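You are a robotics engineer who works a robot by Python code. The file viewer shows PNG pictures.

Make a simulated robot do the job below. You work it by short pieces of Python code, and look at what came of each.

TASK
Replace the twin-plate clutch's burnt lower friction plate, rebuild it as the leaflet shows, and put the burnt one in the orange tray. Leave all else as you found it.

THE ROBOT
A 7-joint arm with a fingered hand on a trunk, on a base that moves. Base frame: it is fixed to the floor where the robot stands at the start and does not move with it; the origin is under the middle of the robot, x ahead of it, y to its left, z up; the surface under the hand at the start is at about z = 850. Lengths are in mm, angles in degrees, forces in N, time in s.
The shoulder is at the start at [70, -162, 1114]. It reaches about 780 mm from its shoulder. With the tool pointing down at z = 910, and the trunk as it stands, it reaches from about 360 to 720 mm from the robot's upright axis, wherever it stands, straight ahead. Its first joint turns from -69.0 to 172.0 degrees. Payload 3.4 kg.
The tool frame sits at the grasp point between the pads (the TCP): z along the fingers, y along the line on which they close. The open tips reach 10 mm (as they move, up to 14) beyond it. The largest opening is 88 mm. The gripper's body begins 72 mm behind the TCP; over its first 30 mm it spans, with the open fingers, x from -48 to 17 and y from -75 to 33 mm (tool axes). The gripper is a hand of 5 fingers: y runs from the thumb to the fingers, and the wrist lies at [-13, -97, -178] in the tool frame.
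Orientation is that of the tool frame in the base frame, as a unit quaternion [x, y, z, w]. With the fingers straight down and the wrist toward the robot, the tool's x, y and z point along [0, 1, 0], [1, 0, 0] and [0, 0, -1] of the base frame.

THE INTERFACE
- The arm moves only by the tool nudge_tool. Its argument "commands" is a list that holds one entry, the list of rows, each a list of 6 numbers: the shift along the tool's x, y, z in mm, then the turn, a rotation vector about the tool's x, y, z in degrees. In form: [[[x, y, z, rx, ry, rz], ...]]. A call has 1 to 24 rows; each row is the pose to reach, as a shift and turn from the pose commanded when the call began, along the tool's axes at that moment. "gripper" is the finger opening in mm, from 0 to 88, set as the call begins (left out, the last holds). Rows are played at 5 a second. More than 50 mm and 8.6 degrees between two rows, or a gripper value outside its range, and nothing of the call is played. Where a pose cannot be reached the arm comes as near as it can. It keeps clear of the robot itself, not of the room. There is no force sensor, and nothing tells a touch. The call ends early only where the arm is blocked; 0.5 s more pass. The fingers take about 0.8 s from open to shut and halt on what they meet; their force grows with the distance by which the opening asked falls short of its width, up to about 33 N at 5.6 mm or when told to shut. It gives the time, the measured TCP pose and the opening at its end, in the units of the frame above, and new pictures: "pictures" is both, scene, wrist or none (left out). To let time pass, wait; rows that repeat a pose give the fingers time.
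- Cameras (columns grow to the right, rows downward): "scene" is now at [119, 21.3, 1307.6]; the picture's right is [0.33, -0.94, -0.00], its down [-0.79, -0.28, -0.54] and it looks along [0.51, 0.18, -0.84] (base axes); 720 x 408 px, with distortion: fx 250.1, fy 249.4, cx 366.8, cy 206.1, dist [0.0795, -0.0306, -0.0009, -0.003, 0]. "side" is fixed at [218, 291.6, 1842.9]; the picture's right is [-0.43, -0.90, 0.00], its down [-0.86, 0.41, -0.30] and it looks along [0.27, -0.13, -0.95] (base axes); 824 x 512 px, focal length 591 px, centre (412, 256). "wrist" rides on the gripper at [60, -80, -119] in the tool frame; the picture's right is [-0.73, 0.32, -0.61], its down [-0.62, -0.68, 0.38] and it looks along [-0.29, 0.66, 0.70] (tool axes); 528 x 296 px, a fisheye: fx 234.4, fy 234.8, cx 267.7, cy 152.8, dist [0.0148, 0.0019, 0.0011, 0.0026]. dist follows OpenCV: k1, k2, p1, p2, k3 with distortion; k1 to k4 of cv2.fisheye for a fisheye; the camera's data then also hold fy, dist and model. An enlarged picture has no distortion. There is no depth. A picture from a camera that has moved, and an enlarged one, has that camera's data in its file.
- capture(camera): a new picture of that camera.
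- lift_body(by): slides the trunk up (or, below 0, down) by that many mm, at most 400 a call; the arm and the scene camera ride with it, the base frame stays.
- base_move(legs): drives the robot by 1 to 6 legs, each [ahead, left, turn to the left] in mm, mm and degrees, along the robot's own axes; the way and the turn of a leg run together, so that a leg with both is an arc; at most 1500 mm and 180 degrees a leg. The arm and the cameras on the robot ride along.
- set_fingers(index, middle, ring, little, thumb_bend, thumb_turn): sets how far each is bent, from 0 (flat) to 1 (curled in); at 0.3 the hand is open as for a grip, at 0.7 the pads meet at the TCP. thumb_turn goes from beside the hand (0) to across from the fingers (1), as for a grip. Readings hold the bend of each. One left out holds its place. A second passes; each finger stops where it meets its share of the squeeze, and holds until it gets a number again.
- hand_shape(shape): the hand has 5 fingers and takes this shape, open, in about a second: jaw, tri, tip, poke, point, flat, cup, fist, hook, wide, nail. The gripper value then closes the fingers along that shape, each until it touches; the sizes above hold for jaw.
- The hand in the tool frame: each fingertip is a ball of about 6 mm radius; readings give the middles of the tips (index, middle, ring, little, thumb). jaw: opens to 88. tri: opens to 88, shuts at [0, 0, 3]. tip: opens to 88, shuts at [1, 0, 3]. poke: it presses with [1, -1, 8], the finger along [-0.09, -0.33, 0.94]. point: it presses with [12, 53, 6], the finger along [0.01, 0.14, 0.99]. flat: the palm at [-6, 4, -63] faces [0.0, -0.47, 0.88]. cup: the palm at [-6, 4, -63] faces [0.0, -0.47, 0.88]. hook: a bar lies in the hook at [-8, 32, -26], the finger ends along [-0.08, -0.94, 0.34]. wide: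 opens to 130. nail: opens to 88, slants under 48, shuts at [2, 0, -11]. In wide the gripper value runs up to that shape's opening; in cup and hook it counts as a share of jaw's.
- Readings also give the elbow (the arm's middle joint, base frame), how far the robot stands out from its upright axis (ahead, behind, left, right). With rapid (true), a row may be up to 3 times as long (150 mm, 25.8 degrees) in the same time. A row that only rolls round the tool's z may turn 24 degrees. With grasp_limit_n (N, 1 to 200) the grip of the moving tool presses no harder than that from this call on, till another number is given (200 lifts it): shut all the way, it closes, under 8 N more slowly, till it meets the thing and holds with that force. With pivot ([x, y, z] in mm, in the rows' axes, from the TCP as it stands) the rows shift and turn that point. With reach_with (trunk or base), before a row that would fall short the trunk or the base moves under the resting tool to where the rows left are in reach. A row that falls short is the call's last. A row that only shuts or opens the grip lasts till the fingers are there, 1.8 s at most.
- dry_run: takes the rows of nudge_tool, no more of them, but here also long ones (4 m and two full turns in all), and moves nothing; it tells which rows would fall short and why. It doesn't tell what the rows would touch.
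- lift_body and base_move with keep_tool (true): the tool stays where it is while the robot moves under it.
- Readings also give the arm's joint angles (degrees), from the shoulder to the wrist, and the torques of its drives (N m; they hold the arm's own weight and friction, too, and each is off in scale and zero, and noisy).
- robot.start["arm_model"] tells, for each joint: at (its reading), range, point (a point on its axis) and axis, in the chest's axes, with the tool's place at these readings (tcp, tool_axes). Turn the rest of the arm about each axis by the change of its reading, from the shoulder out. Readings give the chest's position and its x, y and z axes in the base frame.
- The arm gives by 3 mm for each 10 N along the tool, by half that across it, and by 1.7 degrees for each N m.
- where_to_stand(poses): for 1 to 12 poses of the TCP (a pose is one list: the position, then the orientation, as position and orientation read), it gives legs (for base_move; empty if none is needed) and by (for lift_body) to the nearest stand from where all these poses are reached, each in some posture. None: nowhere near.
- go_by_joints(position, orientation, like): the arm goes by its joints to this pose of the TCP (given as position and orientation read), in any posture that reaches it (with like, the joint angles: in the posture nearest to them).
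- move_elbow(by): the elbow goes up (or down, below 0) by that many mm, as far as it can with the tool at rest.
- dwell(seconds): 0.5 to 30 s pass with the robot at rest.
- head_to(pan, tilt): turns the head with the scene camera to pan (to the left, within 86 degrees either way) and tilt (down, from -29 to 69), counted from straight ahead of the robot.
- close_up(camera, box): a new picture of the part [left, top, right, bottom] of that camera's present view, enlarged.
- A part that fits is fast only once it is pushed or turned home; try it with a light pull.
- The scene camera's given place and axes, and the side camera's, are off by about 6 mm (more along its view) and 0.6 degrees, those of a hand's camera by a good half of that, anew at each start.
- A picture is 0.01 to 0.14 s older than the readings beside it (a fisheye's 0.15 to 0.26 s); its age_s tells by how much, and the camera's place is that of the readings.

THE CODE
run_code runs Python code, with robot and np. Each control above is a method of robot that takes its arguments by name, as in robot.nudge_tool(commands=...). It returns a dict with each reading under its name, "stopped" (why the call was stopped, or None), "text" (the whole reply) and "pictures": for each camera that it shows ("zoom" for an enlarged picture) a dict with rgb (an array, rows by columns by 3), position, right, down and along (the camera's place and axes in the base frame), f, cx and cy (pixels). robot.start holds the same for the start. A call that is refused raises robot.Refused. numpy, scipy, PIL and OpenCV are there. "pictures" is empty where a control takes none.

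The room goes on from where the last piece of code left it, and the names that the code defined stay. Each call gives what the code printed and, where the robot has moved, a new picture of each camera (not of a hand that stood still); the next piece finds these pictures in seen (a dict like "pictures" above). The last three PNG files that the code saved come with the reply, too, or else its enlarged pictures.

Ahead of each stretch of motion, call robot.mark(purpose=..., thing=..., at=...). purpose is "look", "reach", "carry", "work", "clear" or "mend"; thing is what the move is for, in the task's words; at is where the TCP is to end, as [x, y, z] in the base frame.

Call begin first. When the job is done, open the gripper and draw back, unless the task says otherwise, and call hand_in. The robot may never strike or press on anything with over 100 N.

Request:
begin()

```text
The code runs in /workdir/runs/start0.
time: 0.0
position: [391.2, -229.2, 1123.0]
orientation: [0.707, 0.707, 0.001, 0.0]
finger_gap: 87.5
shape: jaw
bend: [0.3, 0.3, 0.3, 0.3, 0.3, 0.97]
fingertips: [[4.9, 50.1, 1.4], [-9.3, 50.1, 3.5], [-23.6, 49.7, 0.2], [-35.7, 48.1, -16.2], [-0.5, -49.7, 1.1]]
joint angles: [156.4, 68.2, -121.2, 128.5, 96.1, -80.7, 56.9]
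joint torques: [5.51, -7.97, 4.43, -2.56, -0.3, 0.27, 0.01]
elbow: [138.9, -437.9, 1231.9]
trunk travel left (down, up): [-600.0, 340.0]
robot x, y, heading: [0.3, -1.9, -0.0]
stands out: [455.0, 261.0, 261.0, 512.0]
chest position: [0.4, -1.9, 1114.1]
chest axes: [[1.0, 0.0, -0.0001], [0.0, 1.0, 0.002], [0.0001, -0.002, 1.0]]
head pan, tilt: [19.2, 57.3]
at 0 s; pictures: scene, wrist, side
```

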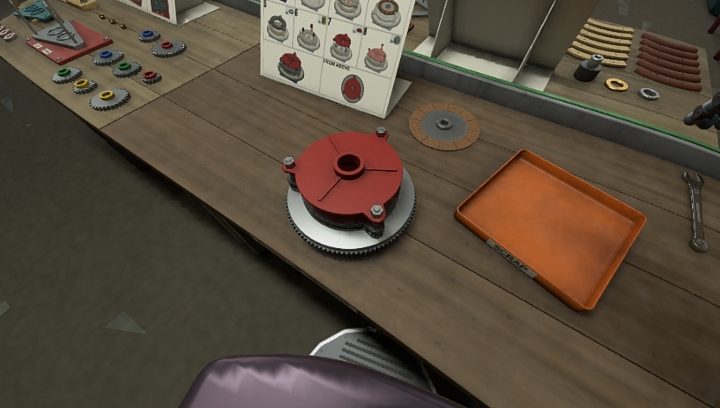

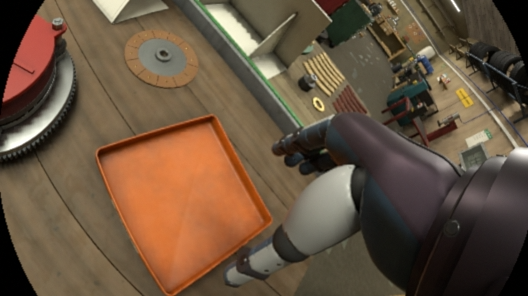

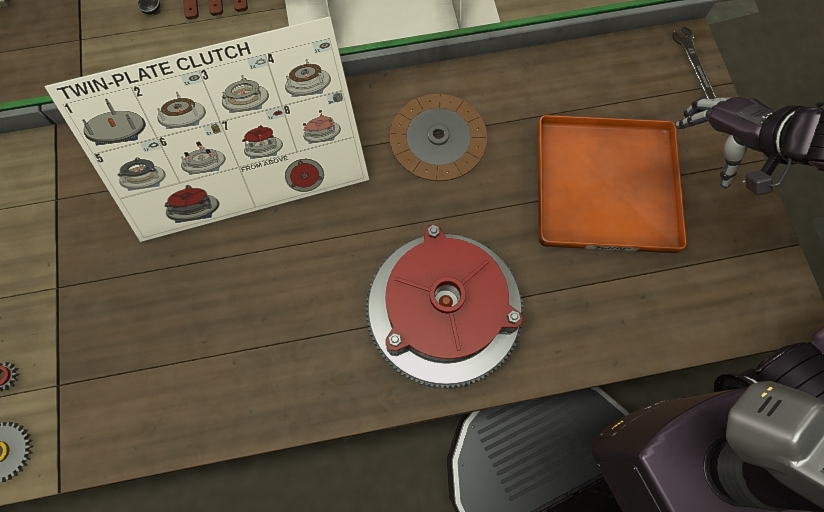

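```python
from PIL import Image
import cv2
print(robot.start.keys())
print(robot.start['arm_model'])
def sv(p,name):
    Image.fromarray(p['rgb']).save(name)
r=robot.close_up(camera='side',box=[40,10,380,250]); sv(r['pictures']['zoom'],'a.png'); print({k:v for k,v in r['pictures']['zoom'].items() if k!='rgb'}, r['pictures']['zoom']['rgb'].shape)
r=robot.close_up(camera='side',box=[350,210,540,400]); sv(r['pictures']['zoom'],'b.png')
r=robot.close_up(camera='scene',box=[270,115,430,265]); sv(r['pictures']['zoom'],'c.png')
```

```text
dict_keys(['stopped', 'text', 'time', 'position', 'orientation', 'finger_gap', 'shape', 'bend', 'fingertips', 'joint angles', 'joint torques', 'elbow', 'trunk travel left (down, up)', 'robot x, y, heading', 'stands out', 'chest position', 'chest axes', 'head pan, tilt', 'pictures', 'arm_model'])
{'at': [156.41, 68.18, -121.22, 128.51, 96.07, -80.74, 56.91], 'range': [[-66.0, 170.0], [-23.0, 147.0], [-147.0, 147.0], [2.0, 144.0], [-164.0, 164.0], [-81.0, 81.0], [-172.0, 172.0]], 'point': [[69.9, -92.9, 0.2], [69.9, -159.4, 0.3], [83.6, -245.4, 32.1], [138.4, -436.9, 121.0], [199.9, -382.9, 154.0], [293.5, -236.0, 188.3], [326.6, -236.2, 144.4]], 'axis': [[0.0, -1.0, 0.002], [0.9165, -0.0008, -0.4], [0.1487, -0.9277, 0.3425], [-0.5913, 0.1942, 0.7827], [0.5276, 0.8272, 0.1934], [0.669, -0.5449, 0.5055], [0.6016, -0.0024, -0.7988]], 'slides': [False, False, False, False, False, False, False], 'tcp': [390.4, -223.9, 10.4], 'tool_axes': [[0.0005, 1.0, -0.0026], [1.0, -0.0005, -0.0002], [-0.0002, -0.0026, -1.0]]}
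{'position': array([ 218. ,  291.6, 1842.9]), 'right': array([-0.4317, -0.902 ,  0.    ]), 'down': array([-0.8592,  0.4112, -0.3046]), 'along': array([ 0.2748, -0.1315, -0.9525]), 'f': 1260.3, 'cx': 842.9, 'cy': 524.8, 'age_s': 0.044} (512, 824, 3)
at 0 s; pictures: a.png, b.png, c.png
```

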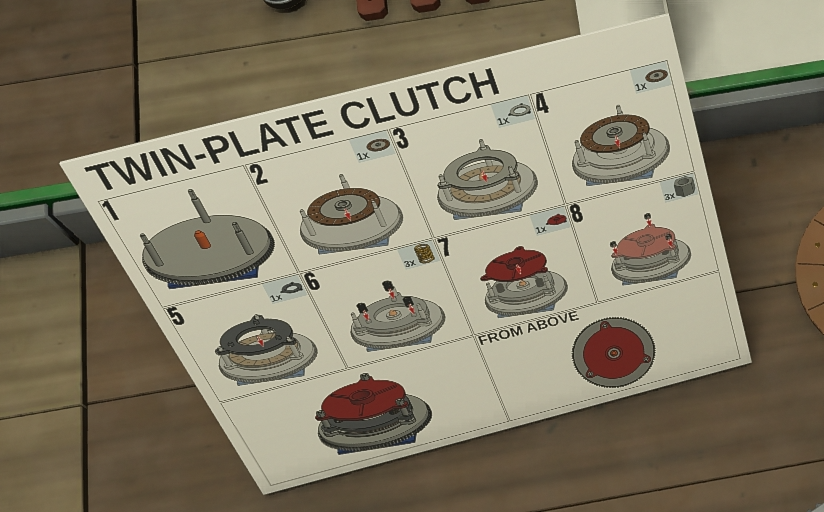

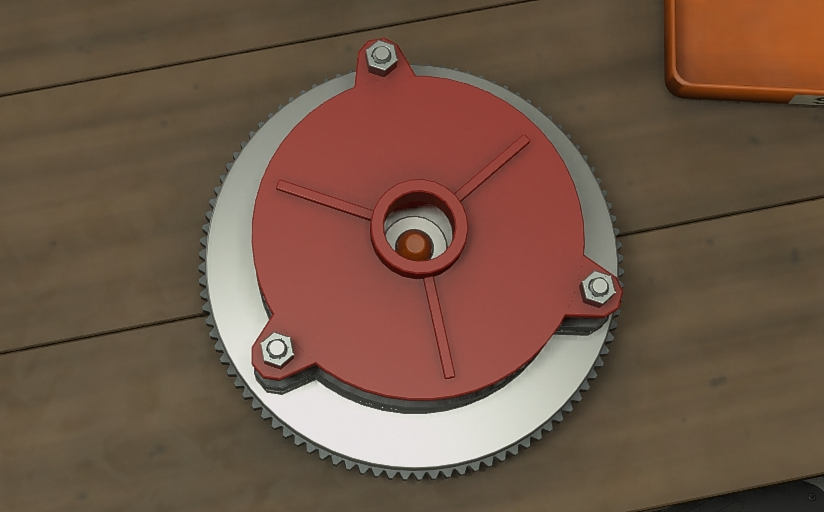

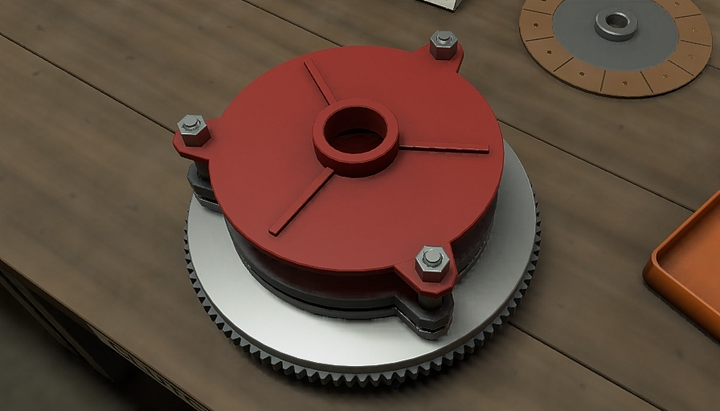

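```python
r=robot.close_up(camera='side',box=[70,65,220,155]); sv(r['pictures']['zoom'],'a.png')
r=robot.close_up(camera='side',box=[205,35,355,130]); sv(r['pictures']['zoom'],'b.png')
r=robot.close_up(camera='side',box=[100,125,240,230]); sv(r['pictures']['zoom'],'c.png')
```

```text
at 0 s; pictures: a.png, b.png, c.png
```

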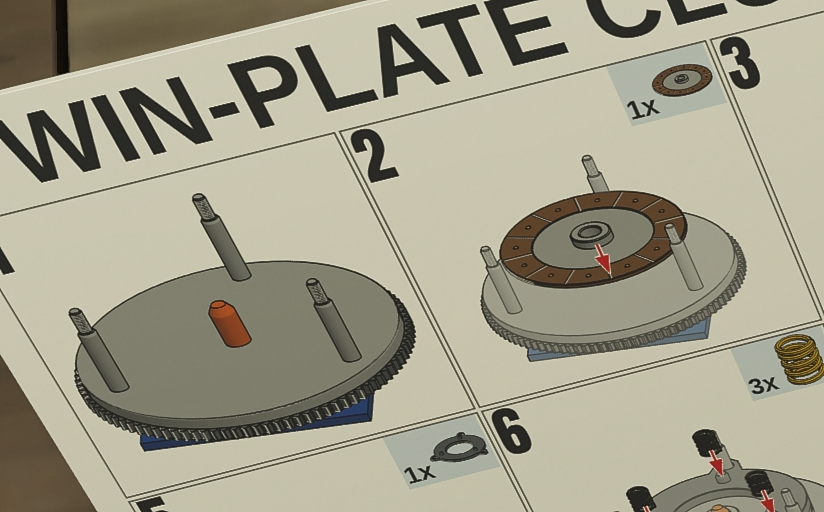

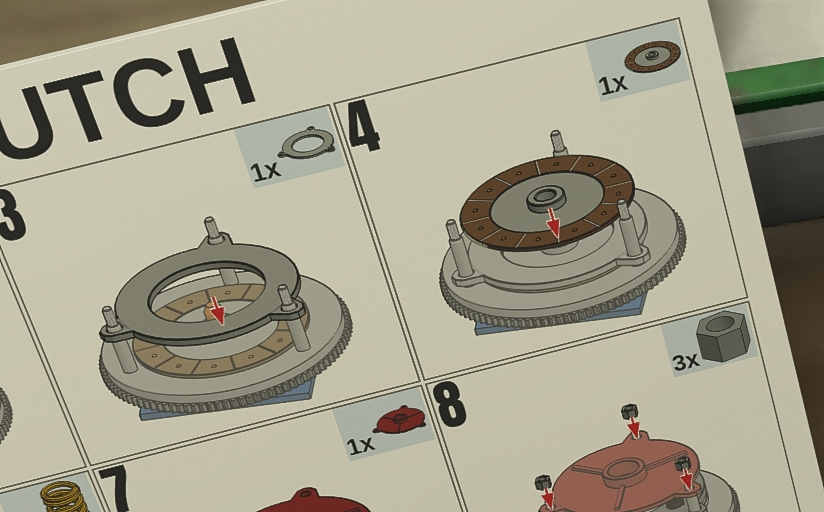

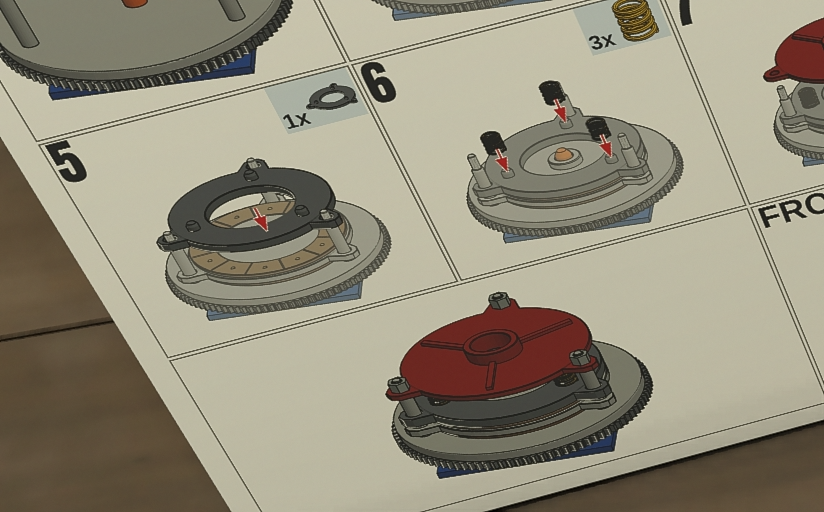

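```python
r=robot.close_up(camera='side',box=[225,90,365,200]); sv(r['pictures']['zoom'],'a.png')
r=robot.close_up(camera='scene',box=[255,0,335,90]); sv(r['pictures']['zoom'],'b.png')
r=robot.close_up(camera='scene',box=[320,0,420,110]); sv(r['pictures']['zoom'],'c.png')
```

```text
at 0 s; pictures: a.png, b.png, c.png
```

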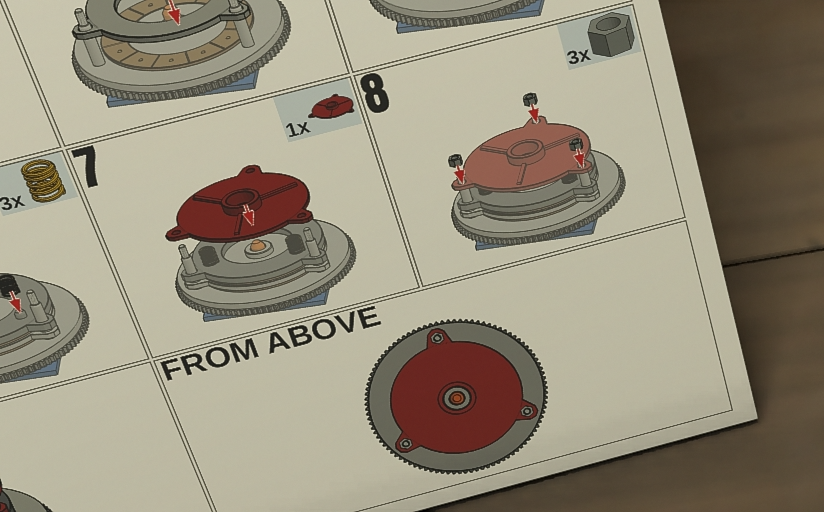

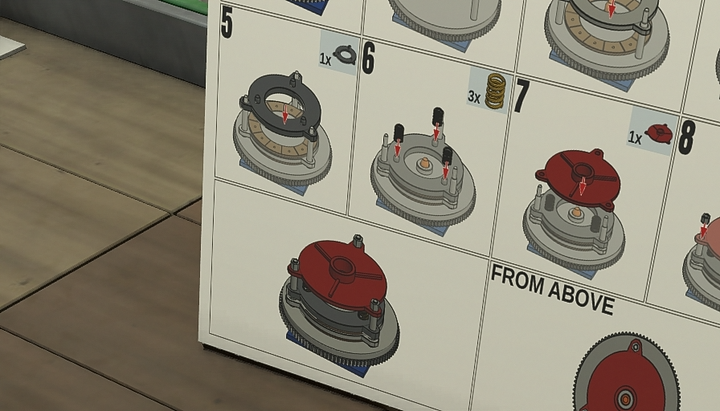

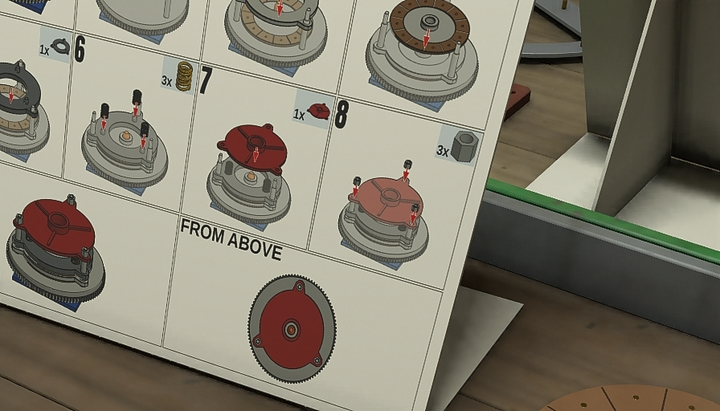

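```python
r=robot.close_up(camera='scene',box=[345,190,410,250]); sv(r['pictures']['zoom'],'a.png')
r=robot.close_up(camera='scene',box=[265,145,330,205]); sv(r['pictures']['zoom'],'b.png')
r=robot.close_up(camera='scene',box=[395,95,495,160]); sv(r['pictures']['zoom'],'c.png')
```

```text
at 0 s; pictures: a.png, b.png, c.png
```

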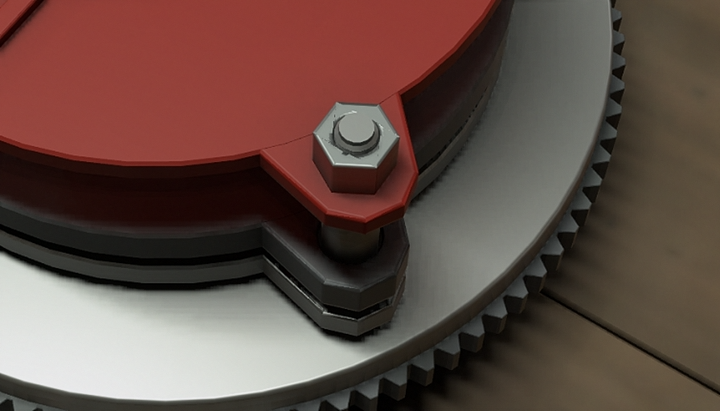

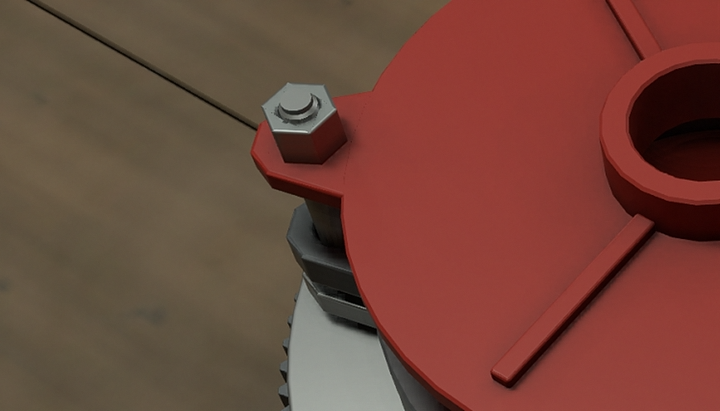

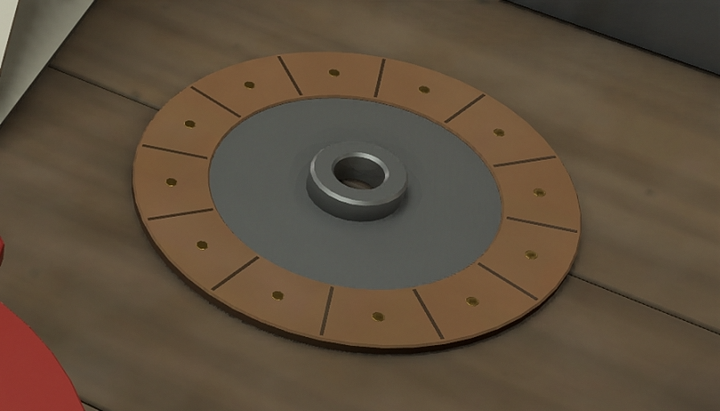

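```python
r=robot.close_up(camera='side',box=[380,85,500,190]); sv(r['pictures']['zoom'],'a.png')
r=robot.close_up(camera='side',box=[640,10,824,200]); sv(r['pictures']['zoom'],'b.png')
r=robot.close_up(camera='side',box=[110,120,240,200]); sv(r['pictures']['zoom'],'c.png')
```

```text
at 0 s; pictures: a.png, b.png, c.png
```

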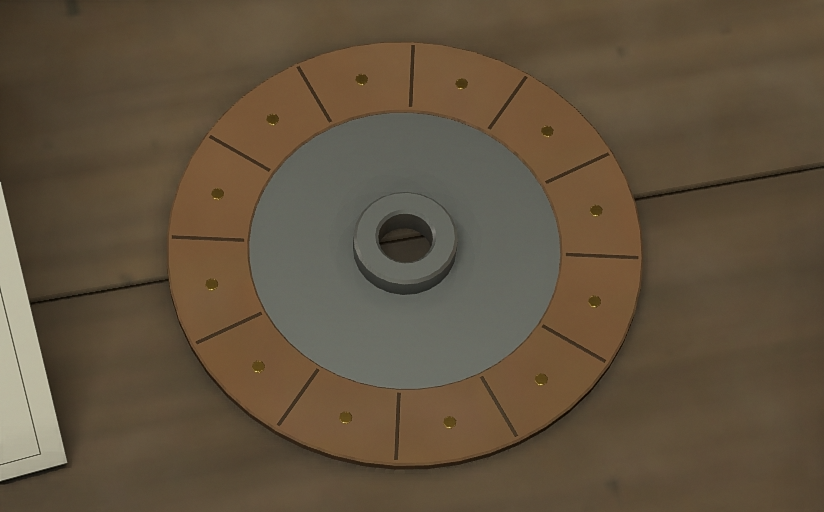

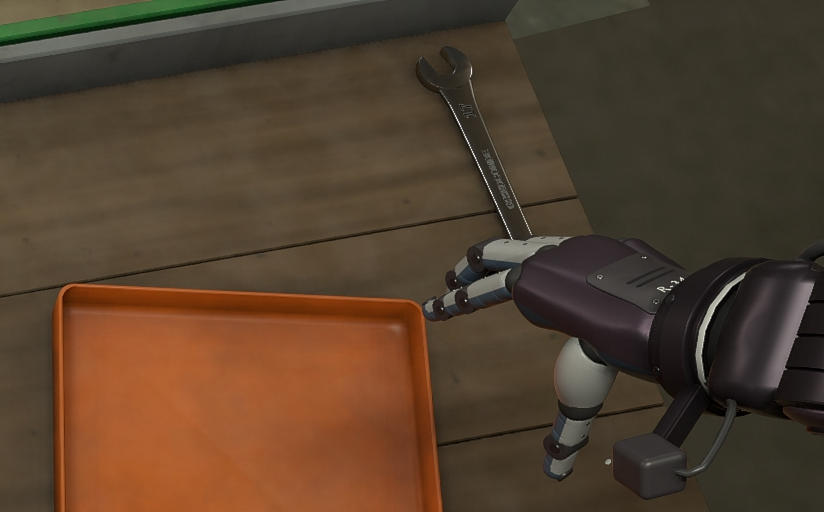

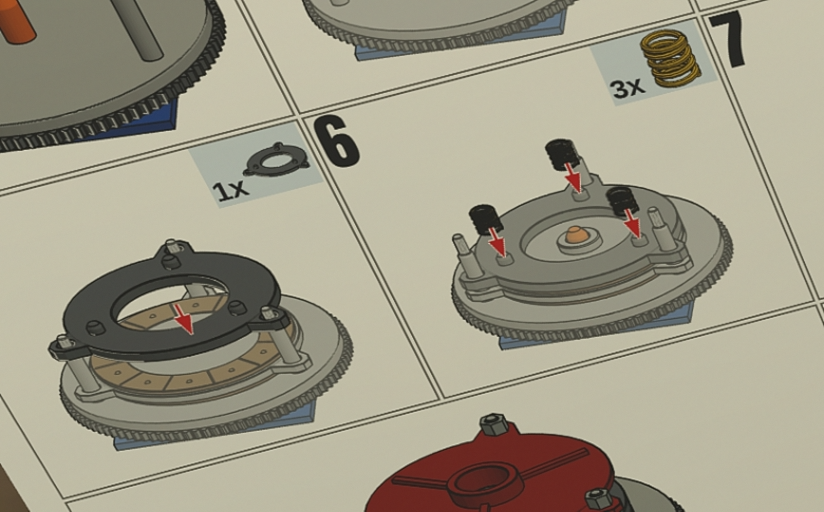

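```python
from scipy.spatial.transform import Rotation as Rot
np.set_printoptions(precision=2,suppress=True,linewidth=160)
def ray(p,u,v):
    f=p['f']; fy=p.get('fy',f)
    if 'dist' in p and p['dist'] is not None:
        K=np.array([[f,0,p['cx']],[0,fy,p['cy']],[0,0,1.]]); pt=np.array([[[u,v]]],float)
        if 'fish' in str(p.get('model','')): n=cv2.fisheye.undistortPoints(pt,K,np.array(p['dist'],float)[:4])
        else: n=cv2.undistortPoints(pt,K,np.array(p['dist'],float))
        x,y=n[0,0]
    else:
        x=(u-p['cx'])/f; y=(v-p['cy'])/fy
    d=np.array(p['along'])+x*np.array(p['right'])+y*np.array(p['down'])
    return np.array(p['position'],float), d/np.linalg.norm(d)
def onz(p,u,v,z):
    o,d=ray(p,u,v); return o+d*(z-o[2])/d[2]
def tri(*obs):
    A=np.zeros((3,3));b=np.zeros(3);rs=[]
    for p,u,v in obs:
        o,d=ray(p,u,v);M=np.eye(3)-np.outer(d,d);A+=M;b+=M@o;rs.append((o,M))
    X=np.linalg.solve(A,b)
    return X,[round(float(np.linalg.norm(M@(X-o))),2) for o,M in rs]
def proj(p,X):
    X=np.atleast_2d(np.array(X,float))-np.array(p['position'])
    c=np.stack([X@np.array(p['right']),X@np.array(p['down']),X@np.array(p['along'])],1)
    f=p['f']; fy=p.get('fy',f)
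    if 'dist' in p and p['dist'] is not None:
        K=np.array([[f,0,p['cx']],[0,fy,p['cy']],[0,0,1.]])
        if 'fish' in str(p.get('model','')): return cv2.fisheye.projectPoints(c[None],np.zeros(3),np.zeros(3),K,np.array(p['dist'],float)[:4])[0][0]
        return cv2.projectPoints(c,np.zeros(3),np.zeros(3),K,np.array(p['dist'],float))[0][:,0]
    return np.stack([p['cx']+f*c[:,0]/c[:,2],p['cy']+fy*c[:,1]/c[:,2]],1)
def zoom(cam,box,name=None):
    p=robot.close_up(camera=cam,box=[int(b) for b in box])['pictures']['zoom']
    if name: sv(p,name)
    return p
for k,p in robot.start['pictures'].items(): print(k,{a:b for a,b in p.items() if a!='rgb'})
S1=zoom('side',[350,210,540,400],'a.png'); C1=zoom('scene',[270,115,430,265],'b.png')
S2=zoom('side',[380,85,500,190]); C2=zoom('scene',[395,95,495,160])
for nm,s,c in [('studA',(381,53),(444,36)),('studB',(598,286),(432,256)),('studC',(277,348),(190,121)),('hub',(419,226),(356,133))]:
    print(nm,tri((S1,*s),(C1,*c)))
print('spare hub',tri((S2,405,236),(C2,359,169)))
for s,c in [((461,83),(424,89)),((547,131),(499,132)),((596,210),(540,192)),((595,301),(531,255)),((541,379),(472,301)),((450,422),(378,316)),((346,417),(278,295)),((258,366),(202,245)),((211,284),(171,182)),((217,194),(190,124)),((272,119),(249,85)),((361,79),(334,72))]:
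    print(tri((S2,*s),(C2,*c)))
```

```text
scene {'position': array([ 119. ,   21.3, 1307.6]), 'right': array([ 0.33, -0.94, -0.  ]), 'down': array([-0.79, -0.28, -0.54]), 'along': array([ 0.51,  0.18, -0.84]), 'f': 250.1, 'cx': 366.8, 'cy': 206.1, 'fy': 249.4, 'dist': array([ 0.08, -0.03, -0.  , -0.  ,  0.  ]), 'model': 'radial', 'age_s': 0.041}
wrist {'position': array([ 311. , -169.3, 1241.8]), 'right': array([ 0.32, -0.73,  0.61]), 'down': array([-0.68, -0.62, -0.38]), 'along': array([ 0.66, -0.29, -0.7 ]), 'f': 234.4, 'cx': 267.7, 'cy': 152.8, 'fy': 234.8, 'dist': array([0.01, 0.  , 0.  , 0.  ]), 'model': 'fisheye', 'age_s': 0.227}
side {'position': array([ 218. ,  291.6, 1842.9]), 'right': array([-0.43, -0.9 ,  0.  ]), 'down': array([-0.86,  0.41, -0.3 ]), 'along': array([ 0.27, -0.13, -0.95]), 'f': 590.8, 'cx': 412.0, 'cy': 256.0, 'age_s': 0.044}
studA (array([490.9 , 123.52, 983.2 ]), [0.97, 0.97])
studB (array([317.46,  75.76, 980.63]), [0.84, 0.84])
studC (array([361.63, 250.54, 984.28]), [0.1, 0.1])
hub (array([390.38, 149.62, 979.42]), [0.39, 0.39])
spare hub (array([690.52,  10.16, 875.32]), [1.42, 1.42])
(array([718.64, -16.15, 904.83]), [10.94, 10.94])
(array([687.62, -40.79, 910.15]), [3.98, 3.98])
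(array([655.41, -51.9 , 907.07]), [4.57, 4.57])
(array([630.46, -47.14, 894.52]), [12.71, 12.71])
(array([622.08, -27.57, 871.98]), [18.58, 18.58])
(array([633.79,   3.03, 843.35]), [19.23, 19.23])
(array([661.85,  38.35, 819.7 ]), [13.7, 13.7])
(array([695.19,  68.18, 813.96]), [4.0, 4.0])
(array([723.91,  81.46, 827.16]), [5.86, 5.86])
(array([742.65,  74.01, 849.99]), [12.85, 12.85])
(array([748.74,  49.9 , 873.22]), [16.16, 16.16])
(array([740.22,  16.78, 892.49]), [15.17, 15.17])
at 0 s; pictures: a.png, b.png
```

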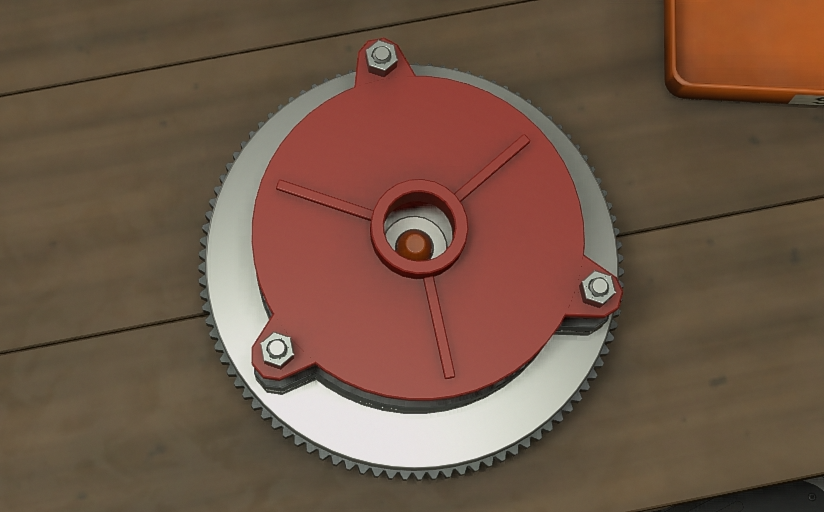

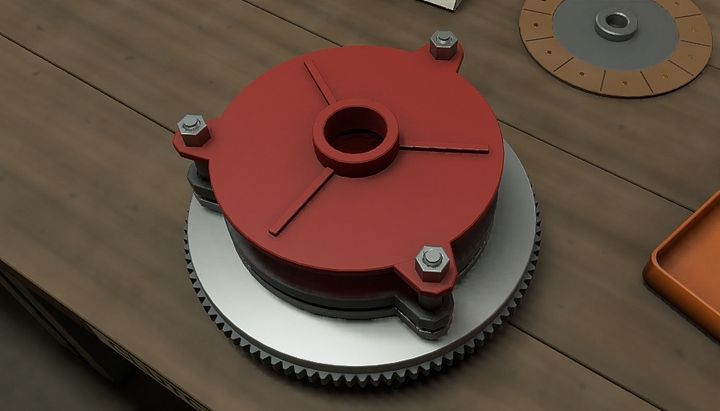

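```python
rs=[(461,83),(547,131),(596,210),(595,301),(541,379),(450,422),(346,417),(258,366),(211,284),(217,194),(272,119),(361,79)]
rc=[(424,89),(499,132),(540,192),(531,255),(472,301),(378,316),(278,295),(202,245),(171,182),(190,124),(249,85),(334,72)]
for i in range(12):
    print(tri((S2,*rs[i]),(C2,*rc[(i+1)%12])))
def topview(p,z,x0,x1,y0,y1,s=1.0,grid=100):
    H=int((x1-x0)*s);W=int((y1-y0)*s)
    xs=x1-(np.arange(H)+.5)/s; ys=y1-(np.arange(W)+.5)/s
    X,Y=np.meshgrid(xs,ys,indexing='ij')
    uv=proj(p,np.stack([X.ravel(),Y.ravel(),np.full(X.size,z)],1)).reshape(H,W,2).astype(np.float32)
    im=cv2.remap(p['rgb'],uv[...,0],uv[...,1],cv2.INTER_LINEAR).copy()
    if grid:
        for x in range(int(np.ceil(x0/grid))*grid,int(x1),grid):
            r=int((x1-x)*s);cv2.line(im,(0,r),(W,r),(0,255,255),1);cv2.putText(im,str(x),(2,r-2),0,.4,(255,255,0),1)
        for y in range(int(np.ceil(y0/grid))*grid,int(y1),grid):
            c=int((y1-y)*s);cv2.line(im,(c,0),(c,H),(0,255,255),1);cv2.putText(im,str(y),(c+2,12),0,.4,(255,255,0),1)
    return im
Image.fromarray(topview(robot.start['pictures']['side'],855,-100,1100,-550,900,0.8)).save('a.png')
print(robot.start['text'])
```

```text
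(array([745.32, -41.92, 866.46]), [1.6, 1.6])
(array([712.02, -62.5 , 866.53]), [1.78, 1.78])
(array([673.57, -63.72, 865.84]), [1.6, 1.6])
(array([639.03, -45.08, 866.33]), [1.46, 1.46])
(array([618.99, -11.82, 866.09]), [1.5, 1.5])
(array([617.95,  26.99, 865.93]), [1.42, 1.42])
(array([636.57,  61.28, 865.75]), [1.21, 1.21])
(array([669.85,  81.86, 865.64]), [1.18, 1.18])
(array([708.7 ,  82.97, 865.72]), [1.36, 1.36])
(array([742.36,  64.57, 866.14]), [1.34, 1.34])
(array([762.59,  31.37, 866.65]), [1.5, 1.5])
(array([763.62,  -7.55, 866.64]), [1.56, 1.56])
time: 0.0
position: [391.2, -229.2, 1123.0]
orientation: [0.707, 0.707, 0.001, 0.0]
finger_gap: 87.5
shape: jaw
bend: [0.3, 0.3, 0.3, 0.3, 0.3, 0.97]
fingertips: [[4.9, 50.1, 1.4], [-9.3, 50.1, 3.5], [-23.6, 49.7, 0.2], [-35.7, 48.1, -16.2], [-0.5, -49.7, 1.1]]
joint angles: [156.4, 68.2, -121.2, 128.5, 96.1, -80.7, 56.9]
joint torques: [5.51, -7.97, 4.43, -2.56, -0.3, 0.27, 0.01]
elbow: [138.9, -437.9, 1231.9]
trunk travel left (down, up): [-600.0, 340.0]
robot x, y, heading: [0.3, -1.9, -0.0]
stands out: [455.0, 261.0, 261.0, 512.0]
chest position: [0.4, -1.9, 1114.1]
chest axes: [[1.0, 0.0, -0.0001], [0.0, 1.0, 0.002], [0.0001, -0.002, 1.0]]
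head pan, tilt: [19.2, 57.3]
at 0 s; pictures: a.png
```

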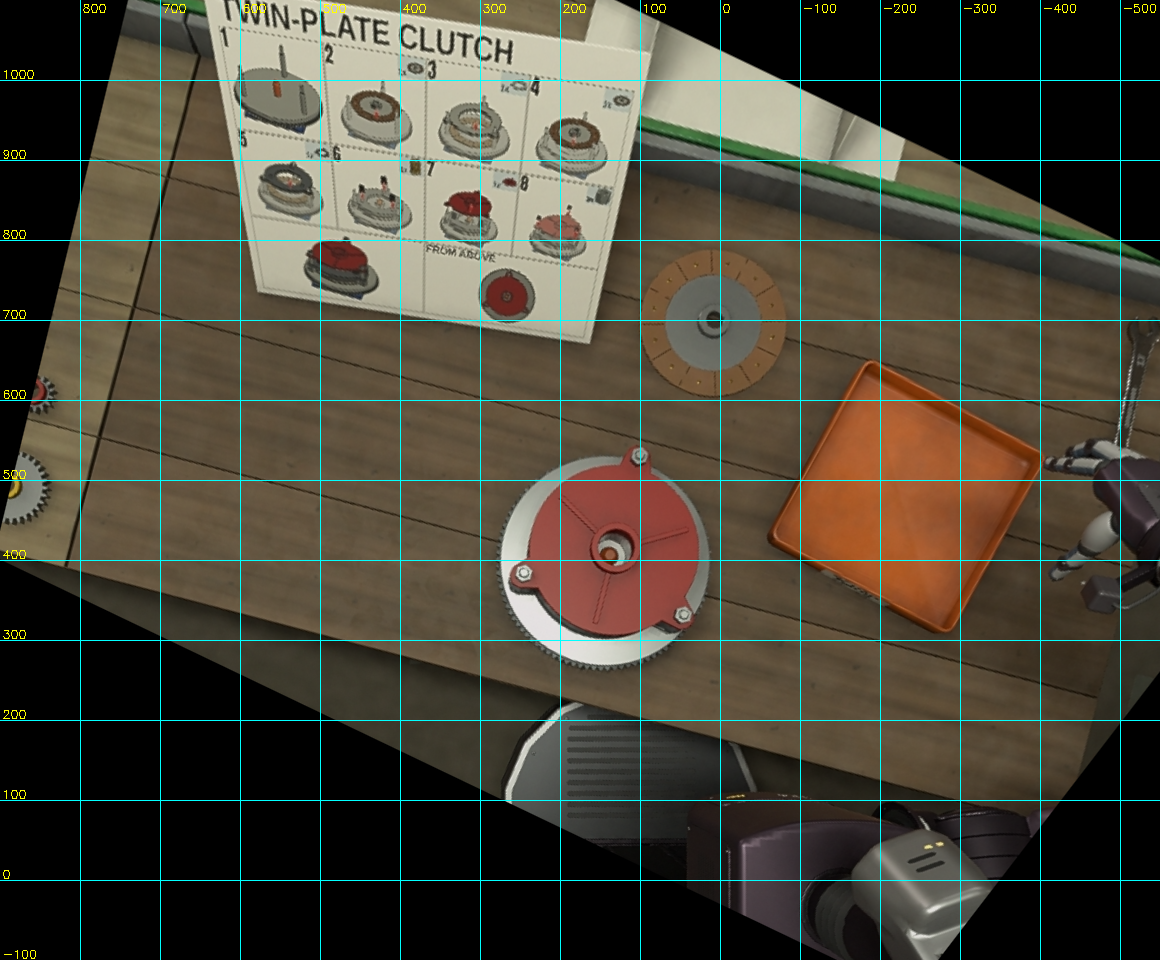

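```python
from scipy.optimize import least_squares
AM=robot.start['arm_model']
q0=np.array(AM['at']);QR=np.array(AM['range']);PT=np.array(AM['point']);AX=np.array(AM['axis']);AX/=np.linalg.norm(AX,axis=1)[:,None]
def fk(q):
    R=np.eye(3);t=np.zeros(3);pts=[]
    for i in range(7):
        Ri=Rot.from_rotvec(AX[i]*np.radians(q[i]-q0[i])).as_matrix()
        pts.append(R@PT[i]+t)
        t=R@(PT[i]-Ri@PT[i])+t;R=R@Ri
    return R@np.array(AM['tcp'])+t,R@np.array(AM['tool_axes']).T,np.array(pts)
R0=np.array([[0,1,0],[1,0,0],[0,0,-1.]]).T
def Ry(psi): return Rot.from_euler('z',psi,degrees=True).as_matrix()@R0
def ik(p,R,qi):
    def res(q):
        a,b,_=fk(q); return np.r_[a-p,200*Rot.from_matrix(b@R.T).as_rotvec(),0.002*(q-qi)]
    s=least_squares(res,np.clip(qi,QR[:,0]+3.01,QR[:,1]-3.01),bounds=(QR[:,0]+3,QR[:,1]-3),max_nfev=40)
    return s.x,np.linalg.norm(s.fun[:6])
cur=robot.start
def pose(r=None):
    r=r or cur
    return np.array(r['position'],float),Rot.from_quat(r['orientation']).as_matrix()
def rows_for(poses,frm=None):
    p0,Rc=frm or pose()
    return [[float(v) for v in np.r_[Rc.T@(np.array(p)-p0),np.degrees(Rot.from_matrix(Rc.T@R).as_rotvec())]] for p,R in poses]
for nm,P in dict(A=[491,123,975],B=[317,76,975],C=[361,250,975]).items():
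    for dz in (0,150):
        ps=[(np.array(P)+[0,0,-dz],Ry(a)) for a in range(0,181,20)]
        r=robot.dry_run(commands=[rows_for(ps)])
        print(nm,dz,r['text'])
```

```text
A 0 would fall short: row 8, 9, 10 (row 8: joint 5, 6 at its end (1 is at the shoulder); short by 1.0 mm and 6.0 degrees; no clear posture reaches the last pose from here; it does with the base 100.0 mm ahead and 0.0 to the left and the trunk moved by 150.0; it does with the tool turned by [0.0, -30.0, 0.0] degrees about the base axes; with reach_with the robot looks for a place from which the rows are in reach)
fingertips at the last pose, as now bent (base frame): [[441.0, 120.0, 973.0], [440.0, 134.0, 972.0], [440.0, 148.0, 975.0], [442.0, 161.0, 991.0], [540.0, 125.0, 974.0]]
A 150 would fall short: row 9, 10 (row 9: joint 5, 6 at its end (1 is at the shoulder); short by 0.0 mm and 19.0 degrees; no clear posture reaches the last pose from here; it does with the base 100.0 mm ahead and 0.0 to the left; it does with the tool turned by [0.0, -30.0, 0.0] degrees about the base axes; with reach_with the robot looks for a place from which the rows are in reach)
fingertips at the last pose, as now bent (base frame): [[441.0, 120.0, 823.0], [440.0, 134.0, 822.0], [440.0, 148.0, 825.0], [442.0, 161.0, 841.0], [540.0, 125.0, 824.0]]
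B 0 would fall short: row 1 (row 1: joint 4 at its end (1 is at the shoulder); short by 199.0 mm and 0.0 degrees; another posture of the arm reaches the last pose; with reach_with the robot looks for a place from which the rows are in reach)
fingertips at the last pose, as now bent (base frame): [[267.0, 73.0, 973.0], [266.0, 87.0, 972.0], [266.0, 101.0, 975.0], [268.0, 114.0, 991.0], [366.0, 78.0, 974.0]]
B 150 would fall short: row 1, 2, 3, 4, 5, 6 (row 1: joint 4 at its end (1 is at the shoulder); short by 325.0 mm and 0.0 degrees; another posture of the arm reaches the last pose; with reach_with the robot looks for a place from which the rows are in reach)
fingertips at the last pose, as now bent (base frame): [[267.0, 73.0, 823.0], [266.0, 87.0, 822.0], [266.0, 101.0, 825.0], [268.0, 114.0, 841.0], [366.0, 78.0, 824.0]]
C 0 would fall short: row 1, 2, 9, 10 (row 1: the arm would meet the robot's body; short by 34.0 mm and 0.0 degrees; no clear posture reaches the last pose from here; it does with the base 71.0 mm ahead and 71.0 to the left; it does with the tool turned by [11.0, -11.0, 0.0] degrees about the base axes; with reach_with the robot looks for a place from which the rows are in reach)
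fingertips at the last pose, as now bent (base frame): [[311.0, 247.0, 973.0], [310.0, 261.0, 972.0], [310.0, 275.0, 975.0], [312.0, 288.0, 991.0], [410.0, 252.0, 974.0]]
C 150 would fall short: row 1, 2, 9, 10 (row 1: joint 2, 6 at its end (1 is at the shoulder); short by 40.0 mm and 0.0 degrees; no clear posture reaches the last pose from here; it does with the base 71.0 mm ahead and 71.0 to the left; it does with the tool turned by [30.0, 0.0, 0.0] degrees about the base axes; with reach_with the robot looks for a place from which the rows are in reach)
fingertips at the last pose, as now bent (base frame): [[311.0, 247.0, 823.0], [310.0, 261.0, 822.0], [310.0, 275.0, 825.0], [312.0, 288.0, 841.0], [410.0, 252.0, 824.0]]
at 0 s; pictures: scene, wrist, side
```

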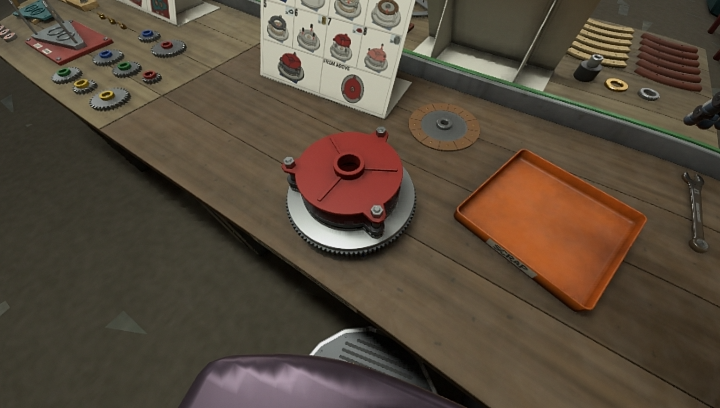

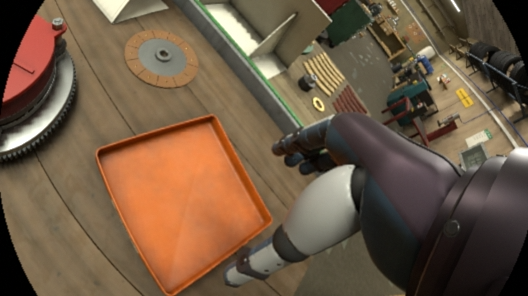

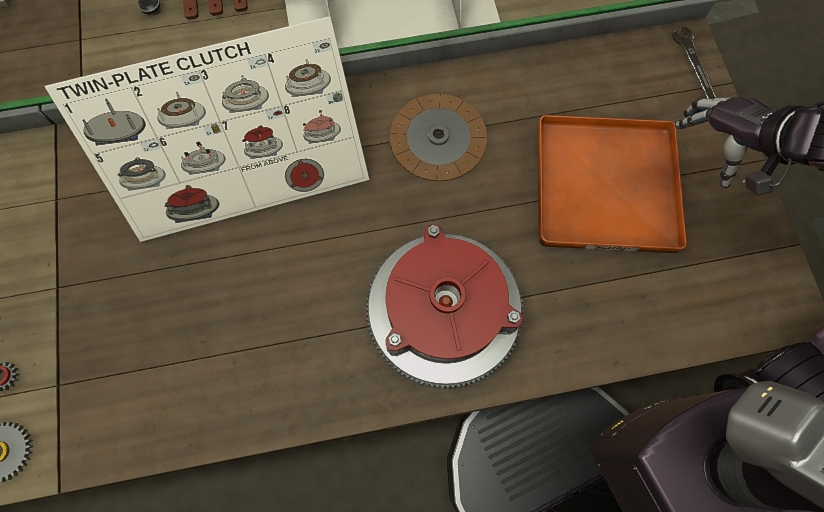

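```python
import re,time
def short_rows(ps,frm=None):
    t=robot.dry_run(commands=[rows_for(ps,frm)])['text']
    m=re.match(r'would fall short: row ([\d, ]+)',t)
    return ([int(a) for a in m.group(1).replace(',',' ').split()] if m else []),t
def yawrange(P,mid=70):
    up=list(range(mid,mid+131,10));dn=list(range(mid,mid-131,-10))
    s,_=short_rows([(P,Ry(a)) for a in up]); 
    if 1 in s: return None
    hi=up[s[0]-2] if s else up[-1]
    s,_=short_rows([(P,Ry(a)) for a in dn]); lo=dn[s[0]-2] if s else dn[-1]
    return lo,hi
t0=time.time()
for z in (825,):
  for x in (600,500,400,300):
    print(z,x,[(y,yawrange(np.array([x,y,z]))) for y in (300,150,0,-150,-300)],time.time()-t0)
```

```text
825 600 [(300, None), (150, (-20, 80)), (0, (-60, 100)), (-150, (-60, 100)), (-300, (-60, 70))] 7.366645097732544
825 500 [(300, None), (150, (-40, 130)), (0, (-60, 150)), (-150, (-60, 150)), (-300, (-60, 120))] 13.253442764282227
825 400 [(300, (30, 110)), (150, (-30, 170)), (0, (-60, 180)), (-150, (-60, 180)), (-300, (-60, 170))] 20.337366819381714
825 300 [(300, (40, 130)), (150, None), (0, None), (-150, None), (-300, (10, 180))] 26.76382279396057
at 0 s; pictures: scene, wrist, side
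```

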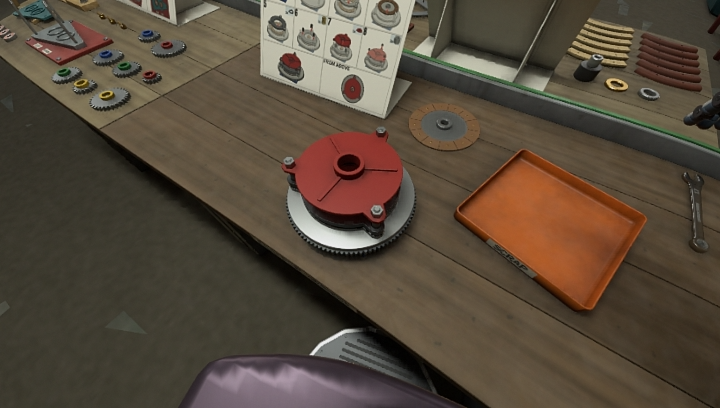

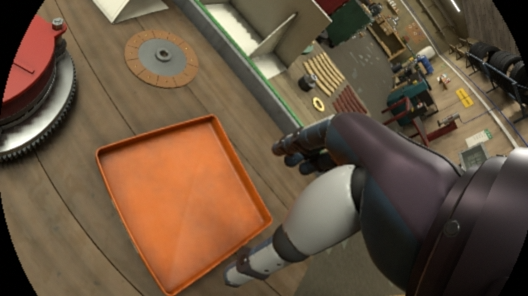

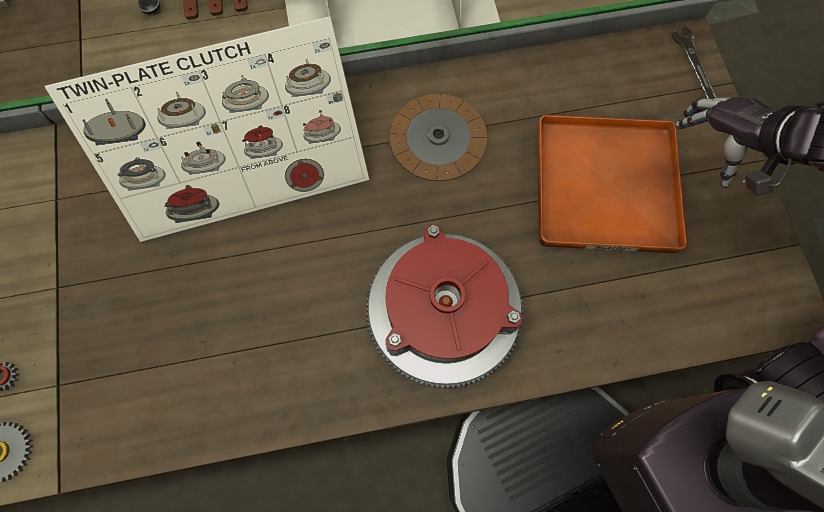

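```python
U=np.array([0.241,0.970,0]);V=np.array([0.970,-0.241,0])
def uv(u,v,z=0): return U*u+V*v+np.array([0,0,z])
def rel(P,stand,lift):
    x,y,h=stand
    return Rot.from_euler('z',-h,degrees=True).apply(np.array(P,float)-[x,y,lift])
for su,sv_ in ((400,-50),):
    st=(*uv(su,sv_)[:2],-14); print(st)
    for lift in (0,100):
        for nm,P,mid in [('A',[491,123,975],60),('B',[317,76,975],60),('C',[361,250,975],60),('spare',[690,10,875],0),('tray',[480,-235,880],-10),('s1',uv(490,290,865),60),('s2',uv(700,290,865),60),('s3',uv(440,490,865),60),('s4',uv(640,470,865),60)]:
            Pr=rel(P,st,lift); print(lift,nm,Pr,yawrange(Pr,mid))
p=zoom('scene',[90,120,400,400]); Image.fromarray(np.clip(p['rgb']*2.2,0,255).astype(np.uint8)).save('a.png')
```

```text
(np.float64(47.89999999999999), np.float64(400.05), -14)
0 A [ 496.96 -161.62  975.  ] (-70, 120)
0 B [ 339.5  -249.32  975.  ] (30, 130)
0 C [340.1  -69.85 975.  ] (60, 180)
0 spare [ 717.39 -223.13  875.  ] (-40, 20)
0 tray [ 572.9  -511.65  880.  ] (-100, 20)
0 s1 [339.75  90.23 865.  ] None
0 s2 [339.58 300.13 865.  ] (30, 130)
0 s3 [539.69  40.42 865.  ] (-70, 130)
0 s4 [519.54 240.31 865.  ] (0, 100)
100 A [ 496.96 -161.62  875.  ] (-70, 140)
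100 B [ 339.5  -249.32  875.  ] (20, 180)
100 C [340.1  -69.85 875.  ] None
100 spare [ 717.39 -223.13  775.  ] None
100 tray [ 572.9  -511.65  780.  ] (-90, 10)
100 s1 [339.75  90.23 765.  ] None
100 s2 [339.58 300.13 765.  ] (40, 120)
100 s3 [539.69  40.42 765.  ] (-70, 120)
100 s4 [519.54 240.31 765.  ] (10, 80)
at 0 s; pictures: scene, wrist, side, a.png
```

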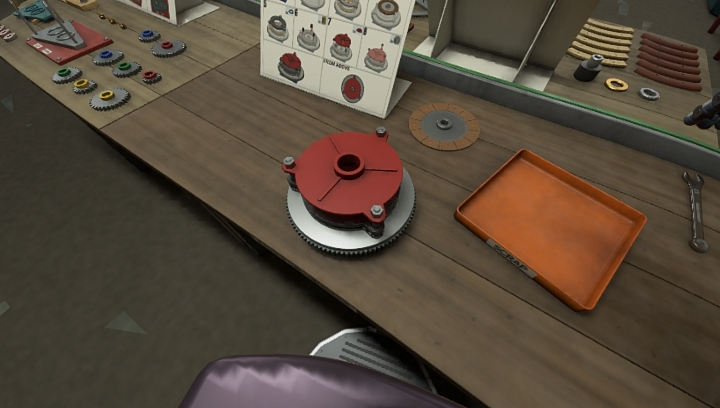

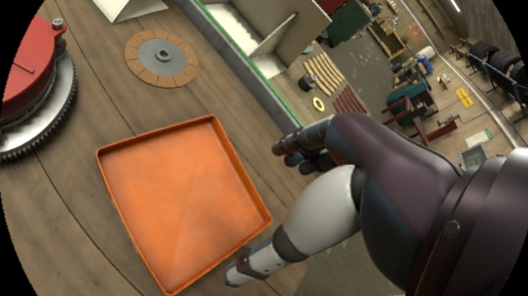

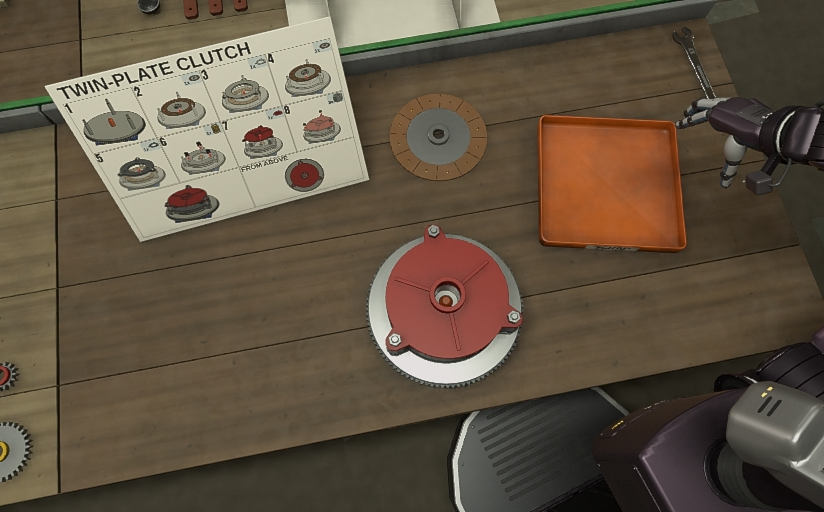

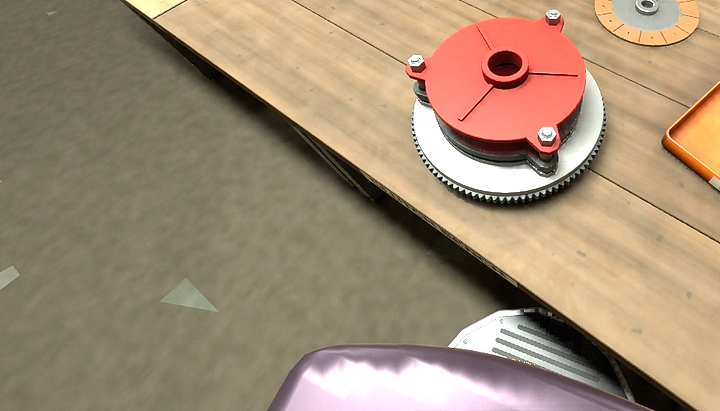

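```python
W1=zoom('wrist',[115,20,215,100],'a.png')
W1f=zoom('wrist',[210,110,350,296],'b.png')
S1f=zoom('side',[665,90,765,200],'c.png')
for p in (W1,W1f,S1f): print({k:v for k,v in p.items() if k!='rgb'})
def mark_pts(p,pts,name,col=(0,255,0),r=3):
    im=p['rgb'].copy()
    for u,v in proj(p,pts):
        if np.isfinite(u) and abs(u)<5000 and abs(v)<5000: cv2.circle(im,(int(round(u*16)),int(round(v*16))),int(r*16),col,1,cv2.LINE_AA,4)
    Image.fromarray(im).save(name)
def tips(r=None):
    r=r or cur;p,R=pose(r);return p+np.array(r['fingertips'])@R.T
mark_pts(W1f,tips(),'b.png');mark_pts(S1f,tips(),'c.png')
```

```text
{'position': array([ 311. , -169.3, 1241.8]), 'right': array([ 0.32, -0.73,  0.61]), 'down': array([-0.68, -0.62, -0.38]), 'along': array([ 0.66, -0.29, -0.7 ]), 'f': 837.6, 'cx': 722.4, 'cy': 674.8, 'age_s': 0.227}
{'position': array([ 311. , -169.3, 1241.8]), 'right': array([ 0.32, -0.73,  0.61]), 'down': array([-0.68, -0.62, -0.38]), 'along': array([ 0.66, -0.29, -0.7 ]), 'f': 574.5, 'cx': 225.9, 'cy': 110.0, 'age_s': 0.227}
{'position': array([ 218. ,  291.6, 1842.9]), 'right': array([-0.43, -0.9 ,  0.  ]), 'down': array([-0.86,  0.41, -0.3 ]), 'along': array([ 0.27, -0.13, -0.95]), 'f': 2749.8, 'cx': -998.3, 'cy': 772.7, 'age_s': 0.044}
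at 0 s; pictures: a.png, b.png, c.png
```

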